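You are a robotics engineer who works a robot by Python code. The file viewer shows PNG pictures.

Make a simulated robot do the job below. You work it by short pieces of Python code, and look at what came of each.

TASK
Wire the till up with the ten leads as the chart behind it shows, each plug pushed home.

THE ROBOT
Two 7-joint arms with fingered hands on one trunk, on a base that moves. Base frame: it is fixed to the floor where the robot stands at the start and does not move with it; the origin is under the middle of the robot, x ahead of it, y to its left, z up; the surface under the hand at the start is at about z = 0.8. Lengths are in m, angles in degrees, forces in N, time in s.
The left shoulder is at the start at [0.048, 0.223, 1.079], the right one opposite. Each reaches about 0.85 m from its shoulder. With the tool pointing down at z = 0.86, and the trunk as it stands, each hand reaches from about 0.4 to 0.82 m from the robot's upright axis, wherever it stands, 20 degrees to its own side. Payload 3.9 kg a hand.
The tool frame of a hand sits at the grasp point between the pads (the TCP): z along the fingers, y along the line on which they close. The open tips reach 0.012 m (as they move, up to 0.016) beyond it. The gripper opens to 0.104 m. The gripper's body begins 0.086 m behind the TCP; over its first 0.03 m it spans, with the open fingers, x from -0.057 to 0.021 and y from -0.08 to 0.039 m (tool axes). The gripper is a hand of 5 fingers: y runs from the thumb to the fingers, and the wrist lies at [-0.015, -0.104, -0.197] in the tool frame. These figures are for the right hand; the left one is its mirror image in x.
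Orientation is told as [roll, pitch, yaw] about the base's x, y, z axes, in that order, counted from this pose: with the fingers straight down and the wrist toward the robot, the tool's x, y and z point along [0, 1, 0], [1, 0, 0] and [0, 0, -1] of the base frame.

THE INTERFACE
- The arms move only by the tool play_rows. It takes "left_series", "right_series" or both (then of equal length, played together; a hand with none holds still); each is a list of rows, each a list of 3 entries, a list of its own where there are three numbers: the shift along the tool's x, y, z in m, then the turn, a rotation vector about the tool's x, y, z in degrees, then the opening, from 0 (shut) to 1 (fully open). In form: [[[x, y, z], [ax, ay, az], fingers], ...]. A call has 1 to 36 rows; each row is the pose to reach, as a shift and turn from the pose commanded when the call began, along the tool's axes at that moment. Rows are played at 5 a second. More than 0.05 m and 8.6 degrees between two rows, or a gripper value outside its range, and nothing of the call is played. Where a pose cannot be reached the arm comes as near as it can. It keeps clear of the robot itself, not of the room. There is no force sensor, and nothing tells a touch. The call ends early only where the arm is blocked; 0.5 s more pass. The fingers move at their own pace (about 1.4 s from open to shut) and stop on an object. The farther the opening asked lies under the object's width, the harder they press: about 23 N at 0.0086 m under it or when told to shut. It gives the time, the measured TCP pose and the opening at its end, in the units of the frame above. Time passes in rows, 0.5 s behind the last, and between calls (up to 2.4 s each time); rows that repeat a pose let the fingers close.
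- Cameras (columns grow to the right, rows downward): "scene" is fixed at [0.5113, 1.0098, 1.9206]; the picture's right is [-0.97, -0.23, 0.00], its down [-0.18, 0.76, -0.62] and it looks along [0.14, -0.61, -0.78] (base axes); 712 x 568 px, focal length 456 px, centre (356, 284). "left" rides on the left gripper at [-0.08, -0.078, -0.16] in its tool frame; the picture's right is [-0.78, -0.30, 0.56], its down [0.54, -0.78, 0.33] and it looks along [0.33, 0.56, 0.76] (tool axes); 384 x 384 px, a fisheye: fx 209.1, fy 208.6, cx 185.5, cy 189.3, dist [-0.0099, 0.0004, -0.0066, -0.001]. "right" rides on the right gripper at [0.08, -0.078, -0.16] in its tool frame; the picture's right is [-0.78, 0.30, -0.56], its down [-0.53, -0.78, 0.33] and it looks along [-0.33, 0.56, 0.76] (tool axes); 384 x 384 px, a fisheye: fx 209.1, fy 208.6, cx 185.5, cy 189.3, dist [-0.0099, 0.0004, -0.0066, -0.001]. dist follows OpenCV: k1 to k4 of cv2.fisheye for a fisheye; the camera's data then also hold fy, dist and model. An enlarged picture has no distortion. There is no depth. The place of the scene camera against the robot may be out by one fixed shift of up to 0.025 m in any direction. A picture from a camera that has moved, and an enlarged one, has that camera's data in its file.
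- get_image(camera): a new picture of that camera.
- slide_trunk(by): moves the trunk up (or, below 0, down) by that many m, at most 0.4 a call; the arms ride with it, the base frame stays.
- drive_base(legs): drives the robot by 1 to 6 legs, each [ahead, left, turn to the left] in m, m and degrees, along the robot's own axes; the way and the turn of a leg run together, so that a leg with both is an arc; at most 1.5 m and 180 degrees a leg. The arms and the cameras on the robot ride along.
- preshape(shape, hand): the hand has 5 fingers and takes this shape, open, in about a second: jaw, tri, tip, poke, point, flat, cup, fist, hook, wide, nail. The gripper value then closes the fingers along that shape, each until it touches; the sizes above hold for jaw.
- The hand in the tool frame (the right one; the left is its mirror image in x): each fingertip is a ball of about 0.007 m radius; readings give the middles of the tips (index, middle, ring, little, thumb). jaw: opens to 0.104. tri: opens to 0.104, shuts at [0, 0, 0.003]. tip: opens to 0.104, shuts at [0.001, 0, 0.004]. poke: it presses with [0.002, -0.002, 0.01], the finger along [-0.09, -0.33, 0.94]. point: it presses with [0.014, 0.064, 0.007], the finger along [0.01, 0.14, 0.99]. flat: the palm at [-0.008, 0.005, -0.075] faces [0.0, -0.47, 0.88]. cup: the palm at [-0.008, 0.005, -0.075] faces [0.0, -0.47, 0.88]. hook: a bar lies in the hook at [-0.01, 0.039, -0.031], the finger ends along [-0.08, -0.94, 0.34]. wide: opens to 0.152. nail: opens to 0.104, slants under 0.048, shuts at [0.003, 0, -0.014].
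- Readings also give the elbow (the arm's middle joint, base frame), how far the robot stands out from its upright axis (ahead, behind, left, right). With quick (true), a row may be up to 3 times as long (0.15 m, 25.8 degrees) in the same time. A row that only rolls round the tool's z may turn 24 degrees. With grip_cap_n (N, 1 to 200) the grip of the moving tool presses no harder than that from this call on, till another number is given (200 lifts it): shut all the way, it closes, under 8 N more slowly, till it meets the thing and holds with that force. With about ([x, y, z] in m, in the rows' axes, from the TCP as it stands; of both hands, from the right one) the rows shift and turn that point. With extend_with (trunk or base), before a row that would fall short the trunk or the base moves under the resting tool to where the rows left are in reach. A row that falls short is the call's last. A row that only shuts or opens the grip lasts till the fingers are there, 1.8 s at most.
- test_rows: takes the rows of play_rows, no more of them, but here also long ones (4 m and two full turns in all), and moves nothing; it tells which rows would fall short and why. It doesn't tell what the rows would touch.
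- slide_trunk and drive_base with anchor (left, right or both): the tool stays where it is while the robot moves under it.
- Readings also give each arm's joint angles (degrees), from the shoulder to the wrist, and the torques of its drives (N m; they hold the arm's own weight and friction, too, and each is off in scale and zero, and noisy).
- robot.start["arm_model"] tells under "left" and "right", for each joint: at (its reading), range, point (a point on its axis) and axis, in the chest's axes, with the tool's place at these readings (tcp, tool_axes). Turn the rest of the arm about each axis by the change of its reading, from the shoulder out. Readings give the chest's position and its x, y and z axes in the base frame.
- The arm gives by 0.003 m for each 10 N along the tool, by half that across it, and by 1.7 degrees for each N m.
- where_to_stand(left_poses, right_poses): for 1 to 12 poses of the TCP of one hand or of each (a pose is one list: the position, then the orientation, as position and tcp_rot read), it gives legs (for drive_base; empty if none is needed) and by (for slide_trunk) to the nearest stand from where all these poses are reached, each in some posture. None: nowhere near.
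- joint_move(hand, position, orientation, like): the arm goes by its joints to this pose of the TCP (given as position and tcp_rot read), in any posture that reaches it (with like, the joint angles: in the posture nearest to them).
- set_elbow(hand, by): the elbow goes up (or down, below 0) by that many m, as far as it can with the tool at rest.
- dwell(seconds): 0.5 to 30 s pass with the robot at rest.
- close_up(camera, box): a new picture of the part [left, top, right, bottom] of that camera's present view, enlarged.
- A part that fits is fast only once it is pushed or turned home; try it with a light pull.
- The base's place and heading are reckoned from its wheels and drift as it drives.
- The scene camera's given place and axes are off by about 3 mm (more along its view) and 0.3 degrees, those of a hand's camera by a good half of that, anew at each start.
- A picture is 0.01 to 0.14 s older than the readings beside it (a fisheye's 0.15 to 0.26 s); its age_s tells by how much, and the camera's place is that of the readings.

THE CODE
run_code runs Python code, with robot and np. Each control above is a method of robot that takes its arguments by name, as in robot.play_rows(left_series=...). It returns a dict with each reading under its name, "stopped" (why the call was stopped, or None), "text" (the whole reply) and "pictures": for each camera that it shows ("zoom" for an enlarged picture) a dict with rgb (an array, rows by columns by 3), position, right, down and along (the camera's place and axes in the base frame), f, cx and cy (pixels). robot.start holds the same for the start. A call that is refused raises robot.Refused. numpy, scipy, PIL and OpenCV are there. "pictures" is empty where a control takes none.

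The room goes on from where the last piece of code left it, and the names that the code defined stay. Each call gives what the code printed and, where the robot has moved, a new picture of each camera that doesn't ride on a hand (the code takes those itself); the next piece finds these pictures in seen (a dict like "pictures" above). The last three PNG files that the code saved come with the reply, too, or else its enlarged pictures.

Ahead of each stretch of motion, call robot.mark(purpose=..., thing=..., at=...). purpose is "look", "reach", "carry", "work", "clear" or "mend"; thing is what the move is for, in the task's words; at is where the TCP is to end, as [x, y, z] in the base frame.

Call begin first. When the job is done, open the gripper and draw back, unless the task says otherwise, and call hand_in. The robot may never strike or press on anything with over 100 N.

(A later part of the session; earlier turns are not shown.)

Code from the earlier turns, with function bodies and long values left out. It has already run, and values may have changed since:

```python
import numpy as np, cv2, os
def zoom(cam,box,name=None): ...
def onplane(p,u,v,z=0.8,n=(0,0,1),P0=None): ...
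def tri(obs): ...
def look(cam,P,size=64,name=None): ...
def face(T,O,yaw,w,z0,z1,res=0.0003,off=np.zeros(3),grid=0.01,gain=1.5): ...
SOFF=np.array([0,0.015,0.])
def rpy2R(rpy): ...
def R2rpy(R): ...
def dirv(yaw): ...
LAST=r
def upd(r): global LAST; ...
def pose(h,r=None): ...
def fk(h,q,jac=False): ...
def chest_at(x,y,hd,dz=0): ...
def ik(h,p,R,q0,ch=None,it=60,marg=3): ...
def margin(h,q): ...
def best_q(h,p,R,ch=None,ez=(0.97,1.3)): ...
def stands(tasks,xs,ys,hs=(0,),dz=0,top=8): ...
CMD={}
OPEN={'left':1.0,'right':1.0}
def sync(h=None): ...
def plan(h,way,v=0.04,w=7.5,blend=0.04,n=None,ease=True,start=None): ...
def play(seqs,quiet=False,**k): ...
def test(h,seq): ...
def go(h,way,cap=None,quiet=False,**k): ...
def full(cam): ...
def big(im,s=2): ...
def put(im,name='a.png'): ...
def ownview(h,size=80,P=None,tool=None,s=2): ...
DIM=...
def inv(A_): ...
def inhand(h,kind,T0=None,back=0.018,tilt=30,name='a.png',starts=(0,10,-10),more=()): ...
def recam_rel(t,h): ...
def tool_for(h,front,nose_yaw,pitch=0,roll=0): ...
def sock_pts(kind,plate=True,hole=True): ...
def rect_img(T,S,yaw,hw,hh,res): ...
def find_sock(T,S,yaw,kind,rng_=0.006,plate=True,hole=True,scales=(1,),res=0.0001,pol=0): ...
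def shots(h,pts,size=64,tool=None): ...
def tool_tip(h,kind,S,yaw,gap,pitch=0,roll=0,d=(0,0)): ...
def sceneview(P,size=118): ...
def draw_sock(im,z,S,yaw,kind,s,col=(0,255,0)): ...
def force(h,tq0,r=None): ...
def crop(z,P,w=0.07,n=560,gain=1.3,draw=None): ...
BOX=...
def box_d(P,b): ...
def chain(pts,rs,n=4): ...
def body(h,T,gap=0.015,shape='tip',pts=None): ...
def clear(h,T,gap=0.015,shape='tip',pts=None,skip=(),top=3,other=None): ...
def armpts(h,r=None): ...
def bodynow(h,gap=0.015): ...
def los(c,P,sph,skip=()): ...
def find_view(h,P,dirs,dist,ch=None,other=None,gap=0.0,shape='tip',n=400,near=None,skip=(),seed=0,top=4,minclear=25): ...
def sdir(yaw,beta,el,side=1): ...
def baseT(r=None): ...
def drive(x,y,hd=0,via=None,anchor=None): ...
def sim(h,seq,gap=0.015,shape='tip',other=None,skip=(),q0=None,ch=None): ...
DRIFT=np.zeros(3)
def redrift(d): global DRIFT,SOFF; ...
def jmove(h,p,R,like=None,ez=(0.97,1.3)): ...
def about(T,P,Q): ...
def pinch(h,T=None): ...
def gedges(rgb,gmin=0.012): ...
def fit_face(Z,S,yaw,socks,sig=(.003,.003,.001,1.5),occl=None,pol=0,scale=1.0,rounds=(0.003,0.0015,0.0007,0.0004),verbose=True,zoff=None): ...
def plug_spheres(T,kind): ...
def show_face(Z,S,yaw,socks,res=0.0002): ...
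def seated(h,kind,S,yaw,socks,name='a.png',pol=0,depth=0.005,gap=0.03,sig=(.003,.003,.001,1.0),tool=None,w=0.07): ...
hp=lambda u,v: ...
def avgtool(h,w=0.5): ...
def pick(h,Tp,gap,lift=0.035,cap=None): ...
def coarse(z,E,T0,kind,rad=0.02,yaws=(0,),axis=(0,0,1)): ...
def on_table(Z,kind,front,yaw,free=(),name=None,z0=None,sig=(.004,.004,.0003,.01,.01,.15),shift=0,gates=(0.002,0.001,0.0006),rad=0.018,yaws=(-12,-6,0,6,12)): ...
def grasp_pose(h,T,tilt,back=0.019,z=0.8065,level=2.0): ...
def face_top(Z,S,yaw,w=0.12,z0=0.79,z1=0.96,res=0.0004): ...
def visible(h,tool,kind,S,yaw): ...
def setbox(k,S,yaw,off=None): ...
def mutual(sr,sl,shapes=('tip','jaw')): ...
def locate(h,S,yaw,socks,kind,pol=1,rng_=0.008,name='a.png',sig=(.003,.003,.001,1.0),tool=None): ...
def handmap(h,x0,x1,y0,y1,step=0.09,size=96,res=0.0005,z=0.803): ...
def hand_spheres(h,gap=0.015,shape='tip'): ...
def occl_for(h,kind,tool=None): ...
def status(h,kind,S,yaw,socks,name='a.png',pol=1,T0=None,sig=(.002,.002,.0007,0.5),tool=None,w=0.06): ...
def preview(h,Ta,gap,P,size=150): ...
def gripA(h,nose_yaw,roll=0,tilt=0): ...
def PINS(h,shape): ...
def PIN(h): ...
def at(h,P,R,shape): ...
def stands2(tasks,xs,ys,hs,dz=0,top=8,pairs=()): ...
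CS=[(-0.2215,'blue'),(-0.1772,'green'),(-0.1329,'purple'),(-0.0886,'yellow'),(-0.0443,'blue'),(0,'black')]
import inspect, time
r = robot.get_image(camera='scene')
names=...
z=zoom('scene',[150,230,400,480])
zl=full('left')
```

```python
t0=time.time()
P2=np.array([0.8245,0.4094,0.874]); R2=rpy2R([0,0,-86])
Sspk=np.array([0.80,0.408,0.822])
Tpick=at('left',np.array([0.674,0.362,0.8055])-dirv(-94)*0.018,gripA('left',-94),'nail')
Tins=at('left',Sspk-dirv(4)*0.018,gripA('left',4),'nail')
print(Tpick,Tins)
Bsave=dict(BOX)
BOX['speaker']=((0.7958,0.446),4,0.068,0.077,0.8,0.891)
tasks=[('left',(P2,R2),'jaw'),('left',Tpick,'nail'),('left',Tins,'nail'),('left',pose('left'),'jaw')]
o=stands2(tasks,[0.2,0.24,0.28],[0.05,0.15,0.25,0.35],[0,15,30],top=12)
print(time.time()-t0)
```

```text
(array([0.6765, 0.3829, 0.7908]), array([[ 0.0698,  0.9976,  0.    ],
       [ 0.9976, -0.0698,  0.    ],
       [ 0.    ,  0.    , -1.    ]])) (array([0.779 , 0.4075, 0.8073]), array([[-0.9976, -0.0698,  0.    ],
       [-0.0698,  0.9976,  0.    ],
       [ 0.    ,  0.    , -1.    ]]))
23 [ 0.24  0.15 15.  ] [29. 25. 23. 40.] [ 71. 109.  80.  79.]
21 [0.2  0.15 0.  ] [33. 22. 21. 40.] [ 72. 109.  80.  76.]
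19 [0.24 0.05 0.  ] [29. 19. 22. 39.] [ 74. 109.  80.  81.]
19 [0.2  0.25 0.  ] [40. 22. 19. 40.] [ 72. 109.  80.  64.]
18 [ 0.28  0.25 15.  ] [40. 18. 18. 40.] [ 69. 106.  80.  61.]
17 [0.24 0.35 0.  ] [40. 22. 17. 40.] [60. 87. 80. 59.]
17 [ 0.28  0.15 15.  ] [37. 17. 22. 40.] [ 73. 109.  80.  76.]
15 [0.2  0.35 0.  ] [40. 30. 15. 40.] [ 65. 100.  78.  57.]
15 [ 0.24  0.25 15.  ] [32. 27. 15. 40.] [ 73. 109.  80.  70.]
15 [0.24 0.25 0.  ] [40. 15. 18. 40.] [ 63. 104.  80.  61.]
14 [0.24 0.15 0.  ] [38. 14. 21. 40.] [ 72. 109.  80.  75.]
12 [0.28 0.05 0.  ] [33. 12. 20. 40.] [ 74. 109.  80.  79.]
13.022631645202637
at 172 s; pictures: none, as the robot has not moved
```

```python
q=np.array(LAST['left_joint angles']); p,R=pose('left')
b0=np.array(LAST['robot x, y, heading']); b1=np.array([0.24,0.15,15])
for s in np.linspace(0,1,9)[1:]:
    b=b0+(b1-b0)*s
    o=ik('left',p,R,q,chest_at(*b)); q=o[0]
    print(np.round(b,2),np.round(q),np.round(o[1],4),round(margin('left',q)))
robot.mark(purpose='carry',thing='speaker',at=[0.8245,0.4094,0.874])
drive(0.24,0.15,15,anchor='left')
print(LAST['text'])
```

```text
[ 0.12  0.52 -8.36] [ 97. -11. -79.   5. 110. -72. -59.] 0.0187 3
[ 0.13  0.46 -5.02] [ 97. -10. -78.   5. 110. -76. -63.] 0.0356 3
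[ 0.15  0.41 -1.69] [ 97.  -9. -77.   5. 111. -80. -66.] 0.0497 3
[0.17 0.36 1.65] [ 97.  -7. -77.   5. 112. -84. -70.] 0.0607 3
[0.19 0.31 4.99] [ 97.  -6. -76.   5. 112. -88. -74.] 0.0684 3
[0.2  0.25 8.32] [ 97.  -4. -76.   5. 112. -91. -79.] 0.0724 3
[ 0.22  0.2  11.66] [ 97.  -2. -75.   5. 112. -94. -83.] 0.0724 3
[ 0.24  0.15 15.  ] [ 97.   0. -75.   5. 112. -97. -87.] 0.0684 3
base [0.0968, 0.5638, -11.6] None
t: 172.7
left_position: [0.7689, 0.396, 0.8825]
left_tcp_rot: [0.0, 0.2, -77.7]
left_finger_gap: 0.0863
left_shape: jaw
left_fingertips: [[-0.0059, 0.0487, 0.005], [0.0102, 0.0478, 0.0033], [0.0265, 0.0478, 0.0], [0.0419, 0.0481, -0.0134], [0.0012, -0.0439, 0.0039]]
left_joint angles: [97.5, -12.0, -79.3, 4.3, 109.0, -67.8, -55.8]
left_joint torques: [21.8, -0.33, 1.99, 1.0, 0.84, 0.57, -0.1]
left_elbow: [0.4801, 0.6295, 1.0822]
right_position: [0.5004, 0.1703, 1.1002]
right_tcp_rot: [-10.2, 0.0, 25.4]
right_finger_gap: 0.0305
right_shape: tip
right_fingertips: [[0.0001, 0.0218, 0.0037], [-0.0081, -0.0042, -0.0474], [-0.025, -0.0074, -0.0551], [-0.036, -0.0077, -0.062], [0.0005, -0.0227, 0.0031]]
right_joint angles: [139.8, 67.5, -100.3, 104.8, 102.8, -76.6, -0.5]
right_joint torques: [10.49, -6.31, 7.27, -1.56, -0.3, 0.74, -0.02]
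right_elbow: [0.1449, 0.0287, 1.1707]
trunk travel left (down, up): [-0.2, 0.191]
robot x, y, heading: [0.0968, 0.5638, -11.6]
stands out: [0.758, 0.414, 0.285, 0.591]
chest position: [0.107, 0.5641, 1.0836]
chest axes: [[0.9709, -0.1985, -0.1341], [0.2006, 0.9797, 0.0024], [0.1309, -0.0292, 0.991]]
cut short: leg 1
at 173 s; pictures: scene
```

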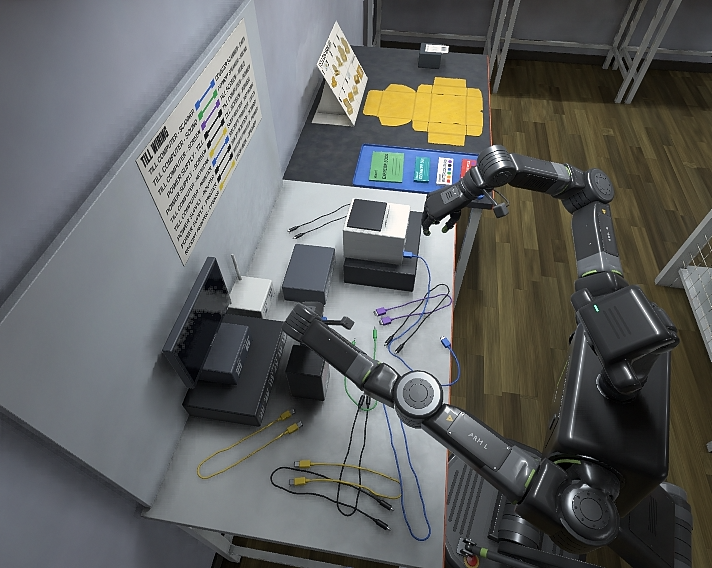

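```python
q=np.array(LAST['left_joint angles'])
am=robot.start['arm_model']['left']
for q4 in [2,4,8,12,16,20,25,30,40,50,60]:
    qq=q.copy(); qq[3]=q4
    o=fk('left',qq)
    p_,R_=o[0],o[1]
    w=p_+R_@np.array([0.015,-0.104,-0.197])
    print(q4, round(np.linalg.norm(w-np.array(am['point'][1])),4))
sync('left')
p,R=pose('left')
for d in [0.02,0.04]:
    seq=plan('left',[(p+np.array([-d,0,0]),R,OPEN['left'])],n=3)
    print(d,test('left',seq))
print(OPEN)
```

```text
2 0.6308
4 0.6312
8 0.6314
12 0.6309
16 0.6296
20 0.6275
25 0.6239
30 0.619
40 0.6058
50 0.588
60 0.5657
0.02 every row is in reach
left fingertips at the last pose, as now bent (base frame): [[0.752, 0.348, 0.877], [0.768, 0.353, 0.878], [0.784, 0.356, 0.882], [0.798, 0.36, 0.896], [0.739, 0.44, 0.878]]
0.04 every row is in reach
left fingertips at the last pose, as now bent (base frame): [[0.732, 0.348, 0.877], [0.748, 0.353, 0.878], [0.764, 0.356, 0.882], [0.778, 0.36, 0.896], [0.719, 0.44, 0.878]]
{'left': np.float64(0.48076923076923084), 'right': np.float64(0.2884615384615385)}
at 173 s; pictures: scene
```

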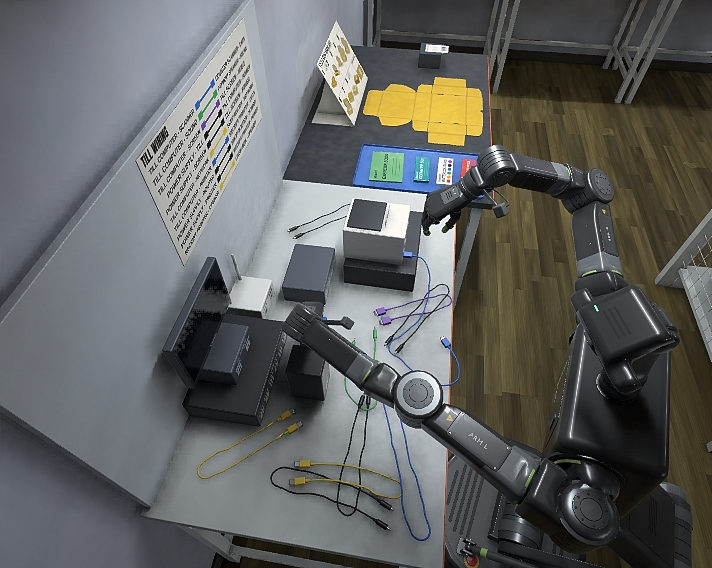

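```python
robot.mark(purpose='mend',thing='speaker',at=[0.744,0.396,0.883])
seq=plan('left',[(p+np.array([-0.025,0.002,0]),R,OPEN['left'])],n=3)
play({'left':seq})
q=np.array(LAST['left_joint angles']); p,R=pose('left')
b0=np.array(LAST['robot x, y, heading']); b1=np.array([0.24,0.15,15])
ok=True
for s in np.linspace(0,1,13)[1:]:
    b=b0+(b1-b0)*s
    o=ik('left',p,R,q,chest_at(*b)); q=o[0]
    print(np.round(b,2),np.round(q),np.round(o[1],4),round(margin('left',q)))
    ok&=o[1]<0.002
if ok:
    robot.mark(purpose='carry',thing='speaker',at=[0.8245,0.4094,0.874])
    drive(0.24,0.15,15,anchor='left')
    print(LAST['text'])
```

```text
left [0.7408 0.3976 0.8826] [0.1, 0.2, -77.6] gap 0.0863 q [ 95   4 -80  39 101 -62 -36] elb [0.51 0.71 1.06] err mm [-3.1 -0.4  0.1] deg 0.1
[ 0.11  0.53 -9.38] [ 94.   9. -81.  49. 101. -62. -33.] 0.0001 32
[ 0.12  0.49 -7.17] [ 94.  13. -81.  56. 101. -62. -32.] 0.0 36
[ 0.13  0.46 -4.95] [ 93.  16. -81.  62. 101. -62. -31.] 0.0 39
[ 0.14  0.43 -2.73] [ 93.  19. -81.  67. 101. -63. -32.] 0.0 42
[ 0.16  0.39 -0.52] [ 92.  22. -80.  71. 102. -63. -33.] 0.0 45
[0.17 0.36 1.7 ] [ 92.  25. -80.  74. 103. -64. -35.] 0.0 48
[0.18 0.32 3.92] [ 92.  27. -79.  76. 104. -65. -37.] 0.0 50
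[0.19 0.29 6.13] [ 91.  29. -79.  78. 105. -67. -40.] 0.0 48
[0.2  0.25 8.35] [ 91.  31. -78.  78. 107. -68. -43.] 0.0 47
[ 0.22  0.22 10.57] [ 90.  33. -78.  79. 108. -70. -46.] 0.0 45
[ 0.23  0.18 12.78] [ 90.  34. -77.  78. 110. -72. -50.] 0.0 43
[ 0.24  0.15 15.  ] [ 90.  35. -76.  77. 111. -74. -54.] 0.0 41
base [0.2401, 0.1482, 15.9] None
t: 183.6
left_position: [0.737, 0.4063, 0.8823]
left_tcp_rot: [-0.2, 0.4, -76.5]
left_finger_gap: 0.0863
left_shape: jaw
left_fingertips: [[-0.0059, 0.0487, 0.005], [0.0102, 0.0478, 0.0033], [0.0265, 0.0478, 0.0], [0.0427, 0.0462, -0.0142], [0.0005, -0.0448, 0.0039]]
left_joint angles: [90.3, 34.6, -77.0, 77.1, 111.1, -74.5, -53.5]
left_joint torques: [18.19, -0.02, 8.44, 0.51, 0.85, 0.6, -0.06]
left_elbow: [0.4476, 0.6215, 1.0467]
right_position: [0.7814, -0.0142, 1.1006]
right_tcp_rot: [-10.2, 0.0, 52.8]
right_finger_gap: 0.0305
right_shape: tip
right_fingertips: [[0.0001, 0.0218, 0.0037], [-0.0081, -0.0042, -0.0474], [-0.025, -0.0074, -0.0551], [-0.036, -0.0077, -0.062], [0.0005, -0.0227, 0.0031]]
right_joint angles: [139.7, 67.6, -100.3, 104.7, 102.9, -76.6, -0.7]
right_joint torques: [10.51, -6.17, 7.24, -1.67, -0.33, 0.8, -0.09]
right_elbow: [0.5308, -0.3028, 1.1701]
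trunk travel left (down, up): [-0.2, 0.192]
robot x, y, heading: [0.2401, 0.1482, 15.9]
stands out: [0.621, 0.414, 0.467, 0.589]
chest position: [0.2506, 0.1537, 1.0838]
chest axes: [[0.9527, 0.2729, -0.1339], [-0.2753, 0.9614, 0.0007], [0.1289, 0.0362, 0.991]]
at 184 s; pictures: scene
```

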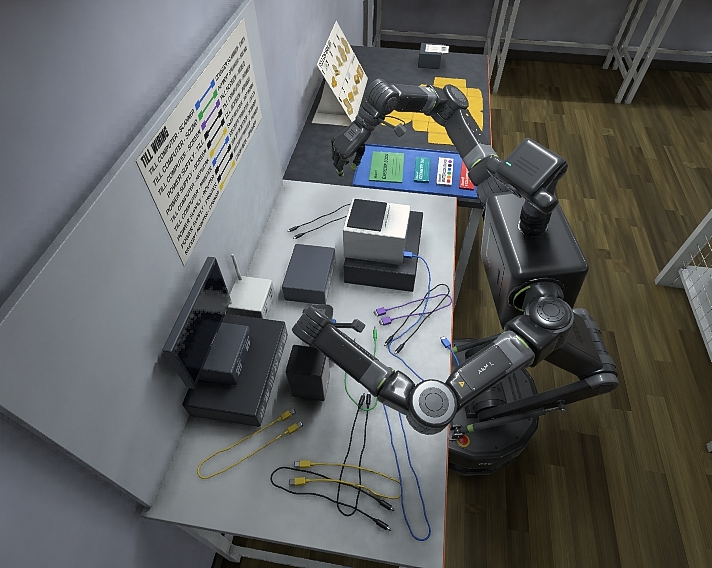

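```python
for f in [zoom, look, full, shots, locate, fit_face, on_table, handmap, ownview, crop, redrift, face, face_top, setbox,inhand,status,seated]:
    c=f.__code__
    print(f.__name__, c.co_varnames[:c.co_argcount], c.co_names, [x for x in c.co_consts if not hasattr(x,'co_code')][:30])
zl=full('left'); 
print(zl.keys())
put(big(zl['rgb'],2),'a.png')
zr=full('right'); put(big(zr['rgb'],2),'b.png')
print(CS, DRIFT, SOFF)
```

```text
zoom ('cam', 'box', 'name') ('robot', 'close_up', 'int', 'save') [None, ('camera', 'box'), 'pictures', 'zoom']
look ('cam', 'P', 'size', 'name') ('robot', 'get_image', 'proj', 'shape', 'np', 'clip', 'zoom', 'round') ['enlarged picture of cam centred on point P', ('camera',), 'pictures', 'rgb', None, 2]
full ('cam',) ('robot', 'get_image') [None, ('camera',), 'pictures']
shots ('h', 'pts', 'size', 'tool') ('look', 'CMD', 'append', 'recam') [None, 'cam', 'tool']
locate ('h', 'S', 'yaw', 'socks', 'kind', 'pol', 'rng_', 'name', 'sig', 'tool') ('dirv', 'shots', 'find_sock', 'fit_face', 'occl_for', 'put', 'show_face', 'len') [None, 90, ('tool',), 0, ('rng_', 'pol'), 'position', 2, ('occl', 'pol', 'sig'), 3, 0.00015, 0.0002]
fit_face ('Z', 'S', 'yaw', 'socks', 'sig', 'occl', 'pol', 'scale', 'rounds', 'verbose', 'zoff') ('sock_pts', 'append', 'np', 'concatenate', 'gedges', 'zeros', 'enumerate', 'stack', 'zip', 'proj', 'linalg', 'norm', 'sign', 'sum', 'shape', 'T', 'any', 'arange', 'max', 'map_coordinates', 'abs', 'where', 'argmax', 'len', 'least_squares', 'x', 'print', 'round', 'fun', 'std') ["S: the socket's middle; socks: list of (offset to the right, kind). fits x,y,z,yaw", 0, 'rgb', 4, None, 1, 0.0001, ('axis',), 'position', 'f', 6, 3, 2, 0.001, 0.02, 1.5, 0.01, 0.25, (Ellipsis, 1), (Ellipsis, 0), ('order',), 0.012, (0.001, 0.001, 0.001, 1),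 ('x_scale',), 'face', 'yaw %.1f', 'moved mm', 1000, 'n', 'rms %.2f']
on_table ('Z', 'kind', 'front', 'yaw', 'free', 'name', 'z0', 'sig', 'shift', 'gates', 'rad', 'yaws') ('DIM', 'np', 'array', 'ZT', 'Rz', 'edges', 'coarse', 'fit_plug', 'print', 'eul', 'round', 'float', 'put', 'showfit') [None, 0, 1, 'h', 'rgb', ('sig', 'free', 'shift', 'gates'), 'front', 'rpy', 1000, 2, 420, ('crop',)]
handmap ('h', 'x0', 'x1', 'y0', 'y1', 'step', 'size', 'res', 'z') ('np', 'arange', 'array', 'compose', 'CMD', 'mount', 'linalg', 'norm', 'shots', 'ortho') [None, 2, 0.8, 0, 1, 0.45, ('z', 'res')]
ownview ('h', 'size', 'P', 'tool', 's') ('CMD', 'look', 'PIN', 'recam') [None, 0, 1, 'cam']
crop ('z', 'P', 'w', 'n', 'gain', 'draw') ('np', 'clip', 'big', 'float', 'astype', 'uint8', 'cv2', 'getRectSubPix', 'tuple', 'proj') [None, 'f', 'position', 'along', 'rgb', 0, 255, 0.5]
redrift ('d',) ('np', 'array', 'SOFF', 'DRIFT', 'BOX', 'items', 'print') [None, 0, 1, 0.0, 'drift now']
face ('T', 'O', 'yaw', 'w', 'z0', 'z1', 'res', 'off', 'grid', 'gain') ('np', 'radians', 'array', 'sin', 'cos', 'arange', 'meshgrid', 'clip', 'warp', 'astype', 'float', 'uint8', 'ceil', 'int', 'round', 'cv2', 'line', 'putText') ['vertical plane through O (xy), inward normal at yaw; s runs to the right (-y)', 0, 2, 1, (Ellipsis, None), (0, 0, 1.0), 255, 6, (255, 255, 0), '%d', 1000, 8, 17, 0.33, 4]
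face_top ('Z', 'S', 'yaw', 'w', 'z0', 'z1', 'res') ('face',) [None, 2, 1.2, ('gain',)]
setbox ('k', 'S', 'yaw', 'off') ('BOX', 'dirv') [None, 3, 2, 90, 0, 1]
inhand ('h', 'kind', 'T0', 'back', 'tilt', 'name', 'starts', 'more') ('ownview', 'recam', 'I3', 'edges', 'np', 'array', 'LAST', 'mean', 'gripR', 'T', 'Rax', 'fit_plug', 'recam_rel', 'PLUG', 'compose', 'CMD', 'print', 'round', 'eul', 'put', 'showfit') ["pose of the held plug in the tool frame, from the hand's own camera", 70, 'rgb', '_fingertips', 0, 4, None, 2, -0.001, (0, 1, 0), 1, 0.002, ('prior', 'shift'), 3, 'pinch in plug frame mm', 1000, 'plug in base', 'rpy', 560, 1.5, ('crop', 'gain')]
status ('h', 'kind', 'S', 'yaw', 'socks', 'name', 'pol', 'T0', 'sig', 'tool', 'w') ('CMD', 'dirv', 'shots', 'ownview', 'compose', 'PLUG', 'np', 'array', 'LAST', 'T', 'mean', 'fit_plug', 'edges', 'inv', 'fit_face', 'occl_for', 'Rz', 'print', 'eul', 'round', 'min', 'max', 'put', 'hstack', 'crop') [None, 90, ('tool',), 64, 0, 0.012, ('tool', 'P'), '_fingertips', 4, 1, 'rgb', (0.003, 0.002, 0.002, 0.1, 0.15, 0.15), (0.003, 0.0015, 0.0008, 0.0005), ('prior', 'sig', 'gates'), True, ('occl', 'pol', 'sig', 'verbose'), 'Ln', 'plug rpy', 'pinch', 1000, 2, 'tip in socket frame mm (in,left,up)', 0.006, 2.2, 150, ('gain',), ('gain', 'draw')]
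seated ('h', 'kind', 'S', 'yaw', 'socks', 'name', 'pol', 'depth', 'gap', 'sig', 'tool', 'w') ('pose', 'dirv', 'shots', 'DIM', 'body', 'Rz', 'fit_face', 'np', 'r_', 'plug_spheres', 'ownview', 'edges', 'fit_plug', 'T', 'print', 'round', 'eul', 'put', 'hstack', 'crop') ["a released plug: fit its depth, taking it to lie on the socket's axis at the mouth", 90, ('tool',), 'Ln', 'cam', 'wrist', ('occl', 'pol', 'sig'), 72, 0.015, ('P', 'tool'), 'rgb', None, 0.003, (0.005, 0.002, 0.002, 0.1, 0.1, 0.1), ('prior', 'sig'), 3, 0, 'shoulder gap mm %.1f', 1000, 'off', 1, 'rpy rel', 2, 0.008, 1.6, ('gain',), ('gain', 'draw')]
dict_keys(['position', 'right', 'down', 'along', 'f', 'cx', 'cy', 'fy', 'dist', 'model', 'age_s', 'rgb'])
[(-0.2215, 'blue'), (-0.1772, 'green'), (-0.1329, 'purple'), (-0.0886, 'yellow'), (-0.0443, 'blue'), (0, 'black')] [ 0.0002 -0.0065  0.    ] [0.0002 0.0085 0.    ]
at 184 s; pictures: a.png, b.png
```

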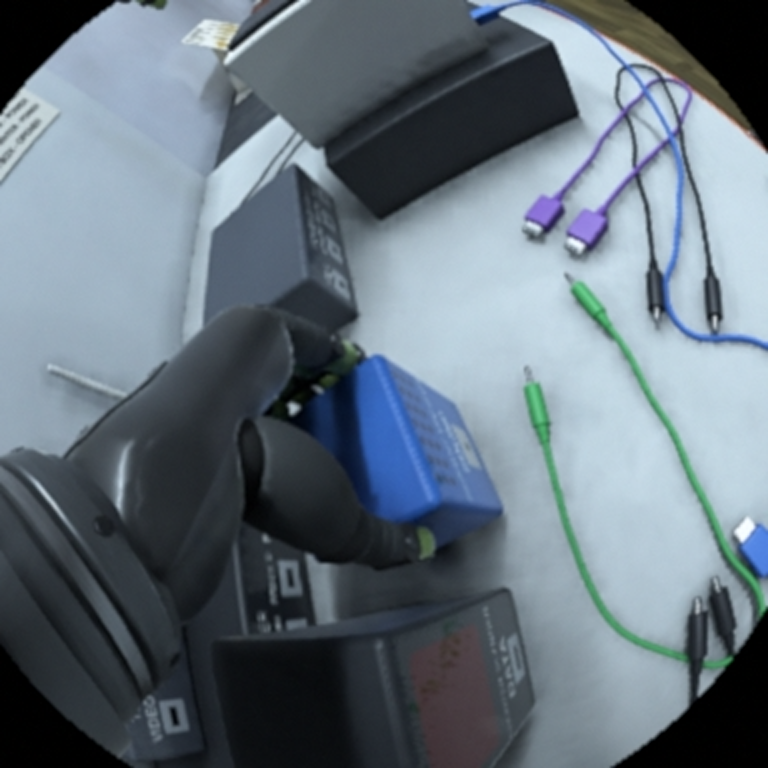

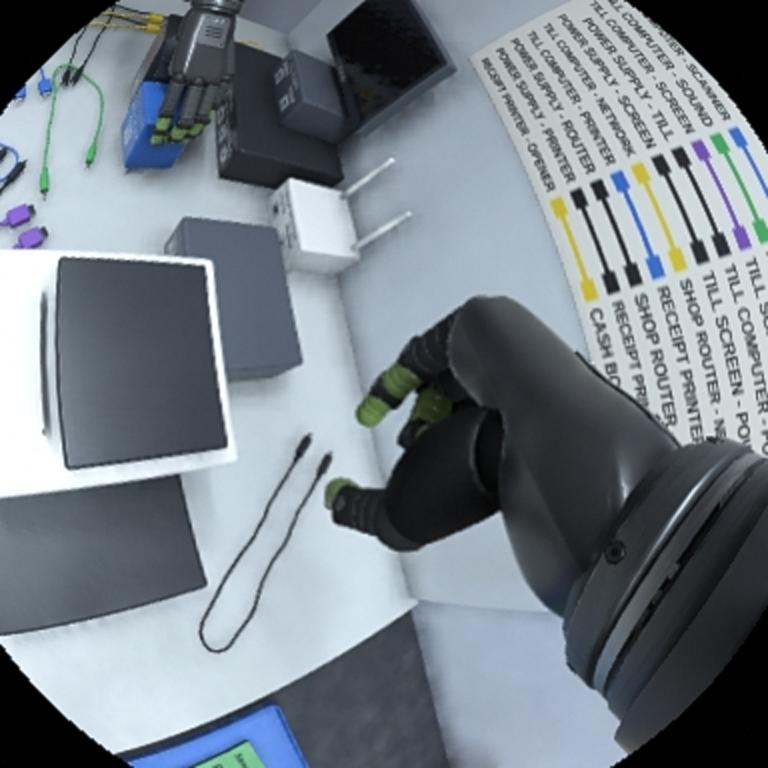

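```python
sync()
Z=shots('left',[np.array([0.865,0.455,0.822])],size=64)
print(find_sock(Z[0],np.array([0.865,0.455,0.822]),4,'blue',rng_=0.015,pol=1))
im1=crop(Z[0],np.array([0.865,0.46,0.83]),w=0.12)
Zg=shots('left',[np.array([0.674,0.38,0.805]),np.array([0.622,0.327,0.805])],size=64)
TG1=on_table([Zg[0]],'green',(0.674,0.366),-94,name='b.png')
TG2=on_table([Zg[1]],'green',(0.6225,0.313),-78)
Zr=shots('right',[np.array([0.80,0.40,0.84])],size=100)
put(Zr[0]['rgb'],'c.png'); put(im1,'a.png')
```

```text
Traceback (most recent call last):
  File "code32", line 24, in find_sock
    im=rect_img(T,S,yaw,hw,hh,res); g=np.log(im.astype(np.float32).mean(2)+12); g=cv2.GaussianBlur(g,(0,0),2.0)
  File "code32", line 20, in rect_img
    return warp(T,S+A_[...,None]*r-B_[...,None]*np.array([0,0,1.]))
  File "code7", line 6, in warp
    uv=proj(t,P); H,W=t['rgb'].shape[:2]
  File "code2", line 20, in proj
    P=np.asarray(P,float); D=P-np.array(p['position'])
                                        ~^^^^^^^^^^^^
TypeError: string indices must be integers, not 'str'
at 184 s; pictures: 859_zoom.png
```

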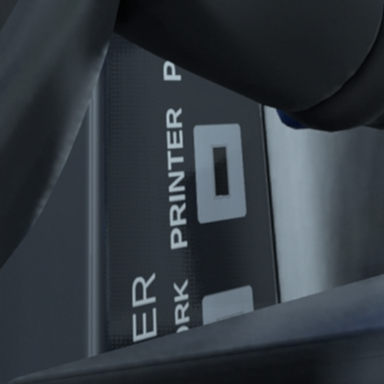

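```python
o=find_sock(Z,np.array([0.865,0.455,0.822]),4,'blue',rng_=0.015,pol=1); print(o)
Zg=shots('left',[np.array([0.674,0.38,0.805]),np.array([0.622,0.327,0.805])],size=64)
TG1=on_table([Zg[0]],'green',(0.674,0.366),-94,name='b.png')
TG2=on_table([Zg[1]],'green',(0.6225,0.313),-78)
Zr=shots('right',[np.array([0.80,0.40,0.84])],size=100)
put(big(Zr[0]['rgb'],2),'c.png')
```

```text
(array([0.8648, 0.4577, 0.8181]), (0.249, 1.0), array([[[251, 255, 255],
        [249, 255, 255],
        [249, 255, 255],
        ...,
        [113, 129, 143],
        [113, 129, 143],
        [113, 127, 143]],

       [[211, 237, 254],
        [211, 235, 251],
        [211, 233, 251],
        ...,
        [113, 129, 143],
        [113, 129, 143],
        [113, 129, 143]],

       [[164, 186, 202],
        [169, 190, 207],
        [167, 188, 204],
        ...,
        [113, 129, 143],
        [113, 129, 143],
        [115, 129, 145]],

       ...,

       [[141, 157, 174],
        [138, 155, 174],
        [141, 155, 174],
        ...,
        [ 51,  61,  68],
        [ 49,  58,  65],
        [ 49,  58,  65]],

       [[162, 178, 197],
        [160, 176, 195],
        [162, 176, 195],
        ...,
        [ 51,  61,  68],
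        [ 51,  58,  68],
        [ 49,  58,  65]],

       [[186, 204, 223],
        [186, 202, 221],
        [186, 204, 223],
        ...,
        [ 51,  61,  68],
        [ 51,  61,  68],
        [ 51,  61,  68]]], shape=(545, 607, 3), dtype=uint8))
green front [0.6703 0.3671 0.8055] rpy [ -0.   -0.1 -91.9] (339, 0.13, array([], dtype=float64)) {}
green front [0.6198 0.3141 0.8057] rpy [  0.   -0.2 -76.5] (321, 0.13, array([], dtype=float64)) {}
at 184 s; pictures: b.png, c.png
```

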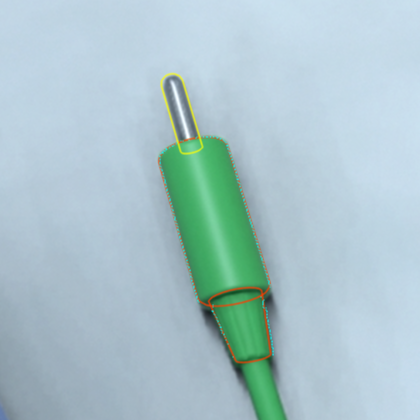

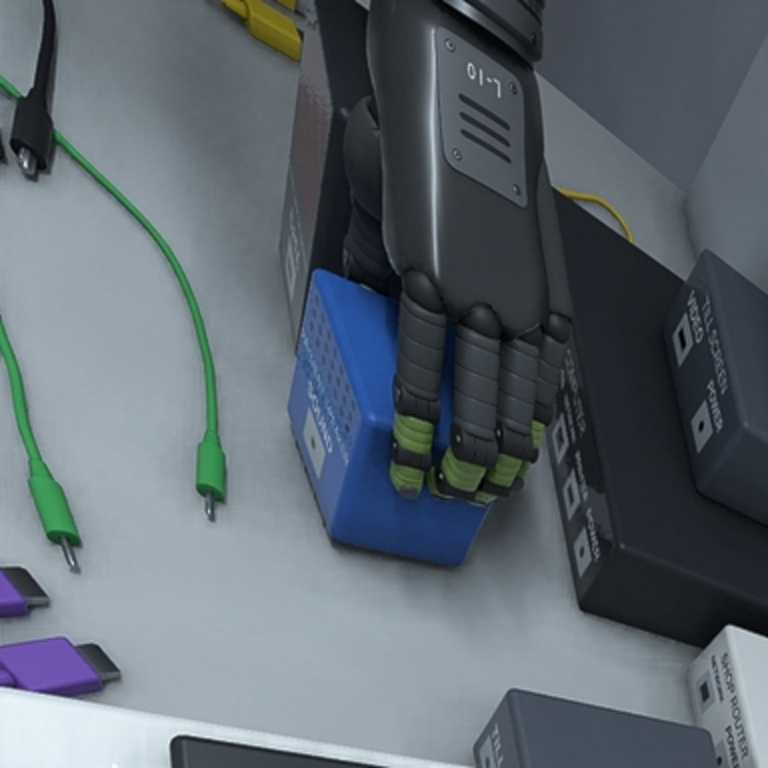

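```python
Zc=Z+shots('right',[np.array([0.863,0.44,0.822])],size=64)
Sp=np.array([0.862,0.4577,0.822])
socksP=[(0,'blue'),(0.0443,'black'),(-0.0443,'yellow')]
o=fit_face(Zc,Sp,5,socksP,pol=1); print(o)
put(show_face(Zc,o[0],o[1],socksP),'a.png')
Zs=shots('left',[np.array([0.712,0.40,0.835])],size=64)+shots('right',[np.array([0.712,0.40,0.835])],size=64)
put(np.hstack([big(Zs[0]['rgb'],2),big(Zs[1]['rgb'],2)]),'b.png')
```

```text
face [0.8619 0.4579 0.8211] yaw 4.1 moved mm [-0.1  0.2 -0.9] n 441 rms 0.16
(array([0.8619, 0.4579, 0.8211]), np.float64(4.074552650486801))
at 184 s; pictures: a.png, b.png
```

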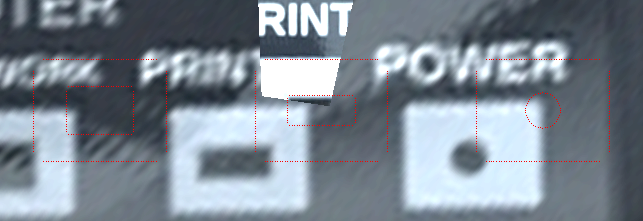

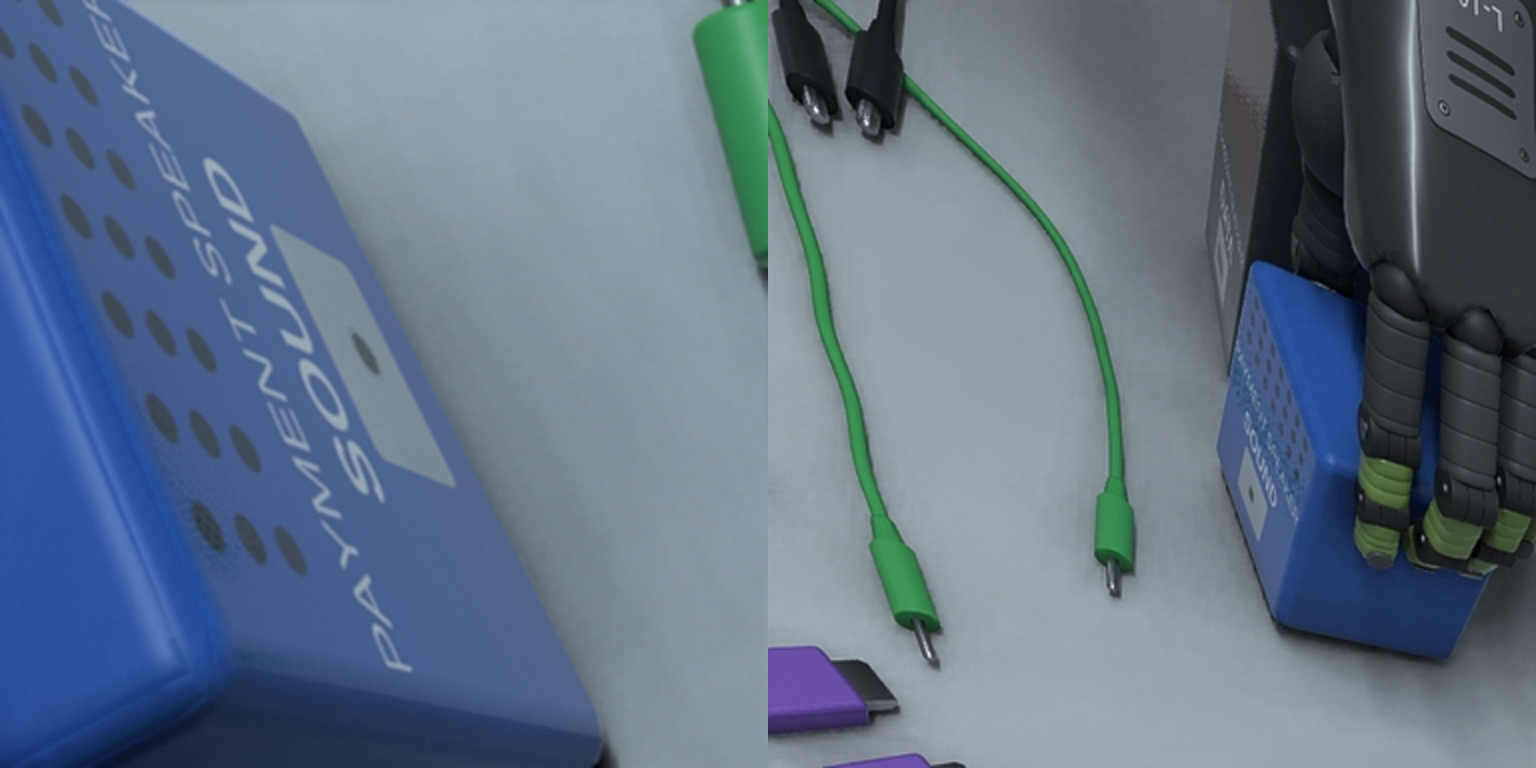

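```python
print(tri([(Zs[0],365/2,352/2),(Zs[1],(1250-768)/2,493/2)]))
o=fit_face(Zc,np.array([0.858,0.459,0.822]),5,socksP,pol=1); print(o)
put(show_face(Zc,o[0],o[1],socksP),'a.png')
print(Zs[1]['position'],Zs[0]['position'])
# speaker corners from right view
for nm,(u,v) in dict(FRbot=(1280,622),BRbot=(1447,657),FLbot=(1218,450),FLtop=(1256,264),FRtop=(1322,468)).items():
    print(nm, [np.round(onplane(Zs[1],(u-768)/2,v/2,z),4) for z in ((0.80,0.808) if 'bot' in nm else (0.891,0.899))])
```

```text
(array([0.7087, 0.3995, 0.834 ]), [np.float64(0.001430309536649579), np.float64(0.0014303095366493682)])
face [0.855  0.4576 0.8235] yaw 4.7 moved mm [-3.  -1.4  1.5] n 438 rms 0.22
(array([0.855 , 0.4576, 0.8235]), np.float64(4.723151873413841))
[ 0.6477 -0.0143  1.2467] [0.6406 0.4635 1.0466]
FRbot [array([0.7208, 0.3727, 0.8   ]), array([0.7194, 0.3658, 0.808 ])]
BRbot [array([0.7861, 0.3877, 0.8   ]), array([0.7837, 0.3805, 0.808 ])]
FLbot [array([0.7016, 0.4481, 0.8   ]), array([0.7007, 0.4398, 0.808 ])]
FLtop [array([0.7036, 0.4444, 0.891 ]), array([0.7023, 0.4341, 0.899 ])]
FRtop [array([0.7207, 0.3668, 0.891 ]), array([0.719 , 0.3582, 0.899 ])]
at 184 s; pictures: a.png
```

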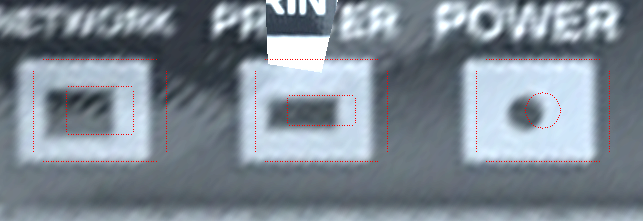

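```python
redrift((-0.005,0.008))
sync('left')
R2=rpy2R([0,0,-85.6]); op=OPEN['left']
Pa=np.array([0.815,0.4115,0.881]); Pb=np.array([0.817,0.412,0.8735]); Pc=np.array([0.8225,0.4125,0.8735])
seq=plan('left',[(Pa,R2,op,0.004),(Pb,R2,op,0.002),(Pc,R2,op)],v=0.022)
sim('left',seq,gap=0.086,shape='jaw',skip=('speaker',))
print(test('left',seq))
```

```text
drift now [-0.0048  0.0015  0.    ]
left rows 7 clear (9.9, 'scanner', 'thumb', 3) margin 27 ikerr 0.0001 q [ 93.  11. -76.  30. 114. -88. -83.]
every row is in reach
left fingertips at the last pose, as now bent (base frame): [[0.821, 0.362, 0.869], [0.838, 0.366, 0.87], [0.854, 0.366, 0.874], [0.869, 0.369, 0.888], [0.82, 0.456, 0.869]]
at 184 s; pictures: scene
```

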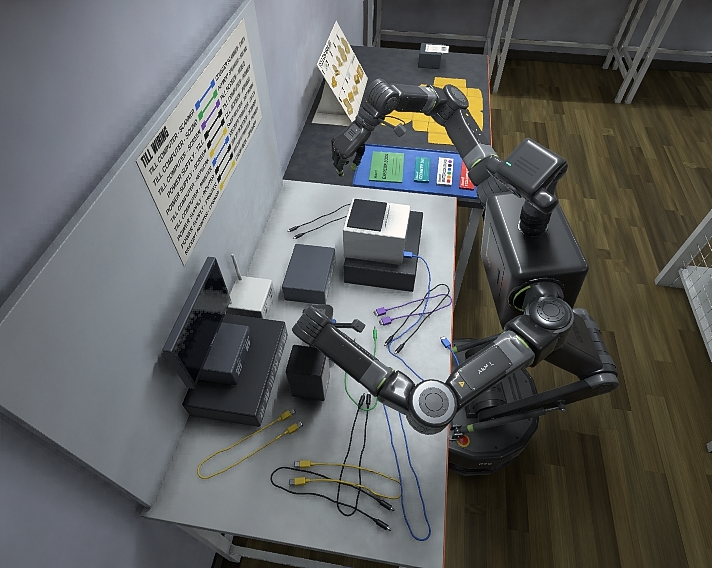

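```python
_play0=play
def play(seqs,quiet=False,**k):
    r=_play0(seqs,quiet=quiet,**k)
    if 'out of reach' in LAST['text'] or 'short' in LAST['text']:
        print('!!',[l for l in LAST['text'].split('\n') if 'reach' in l or 'short' in l])
        for h in seqs: sync(h)
    return r
tq0=np.array(LAST['left_joint torques'])
robot.mark(purpose='carry',thing='speaker',at=[0.8225,0.4125,0.874])
play({'left':seq})
print(force('left',tq0))
```

```text
left [0.8196 0.4106 0.8766] [0.0, -0.2, -85.9] gap 0.087 q [ 93  12 -74  32 112 -89 -82] elb [0.52 0.51 1.06] err mm [-2.9 -1.9  3.1] deg 0.4
[ 9.8  1.6 -3.8]
at 185 s; pictures: scene
```

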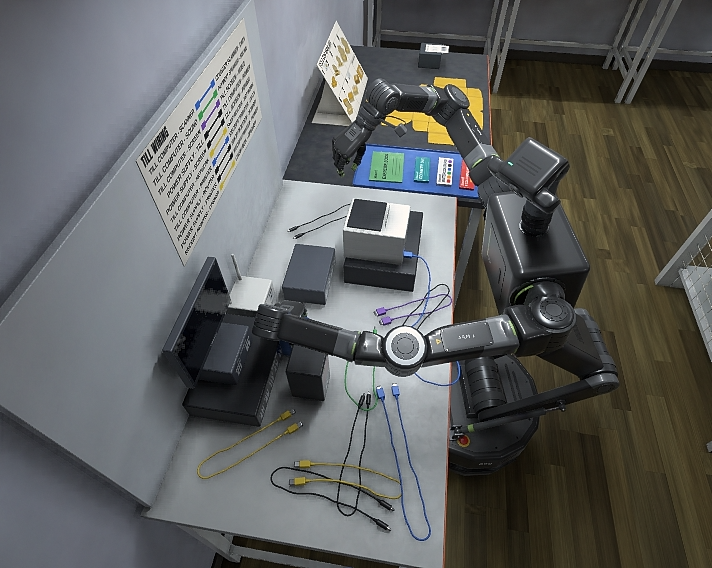

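```python
Zs=shots('left',[np.array([0.793,0.41,0.822])],size=64)+shots('right',[np.array([0.83,0.39,0.83])],size=64)
put(np.hstack([big(Zs[0]['rgb'],2),big(Zs[1]['rgb'],2)]),'b.png')
zl=full('left'); put(big(zl['rgb'],2),'a.png')
```

```text
at 185 s; pictures: b.png, a.png
```

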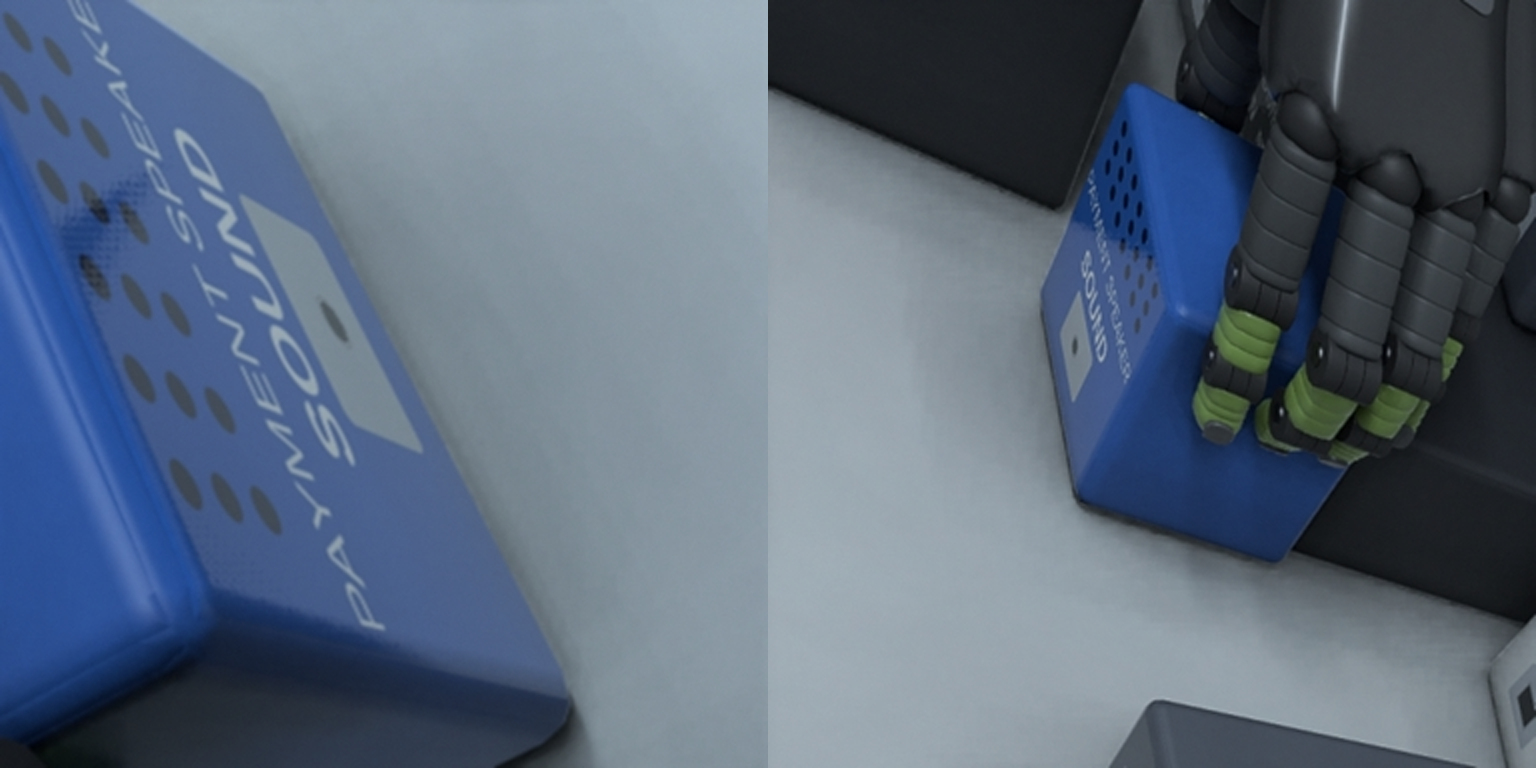

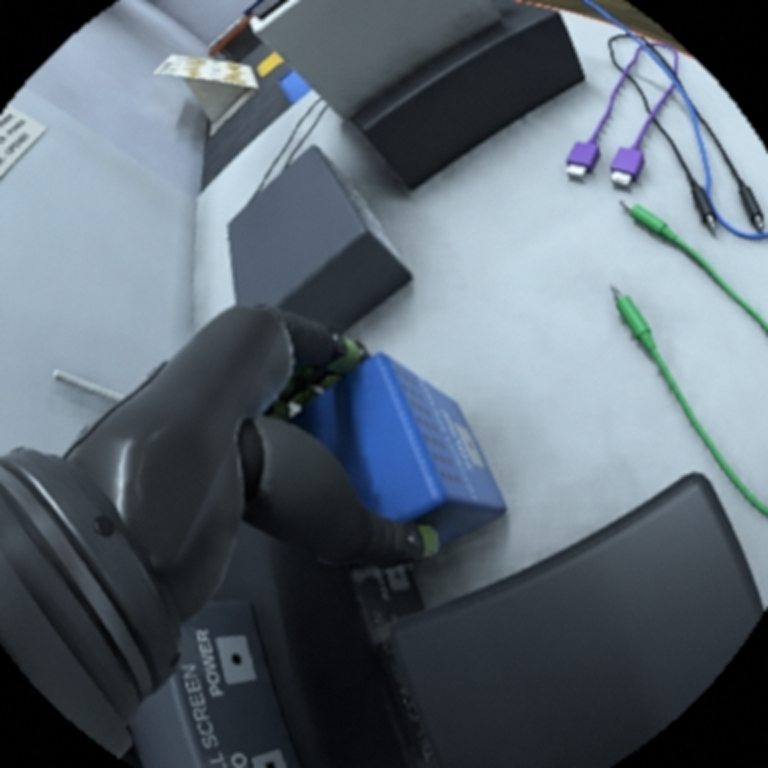

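```python
p,R=CMD['left']
BOX['speaker']=((0.788,0.448),4.4,0.068,0.077,0.8,0.891)
s1=[(np.array([0.8205,0.4115,0.875]),R,1.0)]
Pv=np.array([0.70,0.385,0.915]); Rv=rpy2R([0,0,-40])
s2=plan('left',[(np.array([0.8205,0.4115,0.925]),R,1.0,0.02),(np.array([0.76,0.385,0.935]),rpy2R([0,0,-62]),0.8,0.03),(Pv,Rv,0.35)],start=s1[0],v=0.035)
sim('left',s1+s2,gap=None,shape='jaw')
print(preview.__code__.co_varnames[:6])
```

```text
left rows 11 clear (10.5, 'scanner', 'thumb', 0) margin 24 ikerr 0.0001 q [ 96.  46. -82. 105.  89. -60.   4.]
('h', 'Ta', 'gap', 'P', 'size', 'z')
at 185 s; pictures: none, as the robot has not moved
```

```python
robot.mark(purpose='clear',thing='speaker',at=[0.82,0.4115,0.885])
play({'left':[s1[0],(np.array([0.8205,0.4115,0.885]),R,1.0)]})
```

```text
left [0.8202 0.4102 0.8845] [0.1, -0.2, -85.5] gap 0.0971 q [ 94  12 -74  33 112 -89 -80] elb [0.52 0.52 1.06] err mm [-0.3 -1.3 -0.5] deg 0.2
at 187 s; pictures: scene
```

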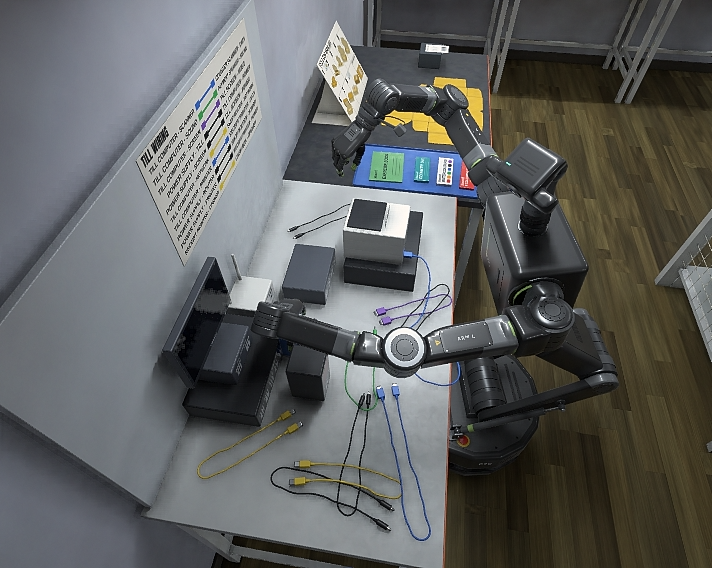

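```python
print(pose('left'),CMD['left'][0])
o=locate('left',np.array([0.7915,0.409,0.822]),4.4,[(0,'green')],'green',pol=1,sig=(0.003,0.003,0.0005,2.0)); print(o)
Zs=shots('left',[np.array([0.793,0.41,0.822])],size=80)+shots('right',[np.array([0.83,0.39,0.83])],size=64)
put(np.hstack([big(Zs[0]['rgb'],2),big(Zs[1]['rgb'],2)]),'b.png')
```

```text
(array([0.8202, 0.4102, 0.8845]), array([[ 0.9969,  0.0785,  0.002 ],
       [ 0.0785, -0.9969, -0.0033],
       [ 0.0017,  0.0035, -1.    ]])) [0.8205 0.4115 0.885 ]
Traceback (most recent call last):
  File "code135", line 3, in <module>
    o=locate('left',np.array([0.7915,0.409,0.822]),4.4,[(0,'green')],'green',pol=1,sig=(0.003,0.003,0.0005,2.0)); print(o)
  File "code85", line 8, in locate
    Sf,yf=fit_face(Z,X,yaw,socks,occl=occl_for(h,kind,tool) if kind else None,pol=pol,sig=sig)
                                      ~~~~~~~~^^^^^^^^^^^^^
  File "code101", line 3, in occl_for
    tool=tool or CMD[h]; S,N=body(h,tool,2*DIM[kind]['w']-0.003,LAST[h+'_shape']); return np.r_[S[(N!='cam')&(N!='wrist')],plug_spheres(compose(tool,PLUG[h]),kind)]
                                                                                                                                                     ~~~~^^^
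KeyError: 'left'
at 189 s; pictures: 884_zoom.png
```

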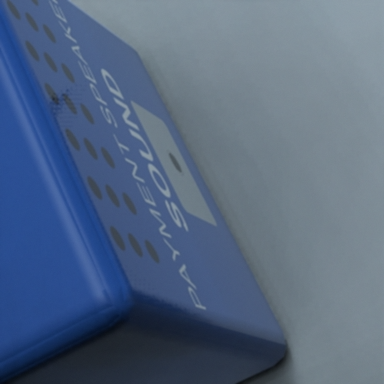

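```python
def sock(h,S,yaw,socks,pol=1,rng_=0.008,name='a.png',sig=(0.003,0.003,0.0005,2.0),size=72,more=(),tool=None,occl=None):
    S=np.array(S,float)
    Z=shots(h,[S+dirv(yaw-90)*o for o,k in socks],size=size,tool=tool)
    k0=[k for o,k in socks if o==0][0]; i0=[o for o,k in socks].index(0)
    X=find_sock([Z[i0]],S,yaw,k0,rng_=rng_,pol=pol)[0]
    c=np.array(Z[i0]['position']); X=c+(X-c)*(S[2]-c[2])/(X[2]-c[2])
    Sf,yf=fit_face(Z+list(more),X,yaw,socks,pol=pol,sig=sig,occl=occl)
    if name: put(show_face(Z,Sf,yf,socks),name)
    return Sf,yf,Z
Ssp,ysp,Zsp=sock('left',[0.7915,0.409,0.822],4.4,[(0,'green')])
z=Zsp[0]
put(big(z['rgb'],2),'b.png')
Zr=shots('right',[np.array([0.83,0.39,0.83])],size=64); put(big(Zr[0]['rgb'],2),'c.png')
```

```text
face [0.7911 0.4077 0.8221] yaw 3.9 moved mm [0.1 0.  0.1] n 181 rms 0.08
at 192 s; pictures: a.png, b.png, c.png
```

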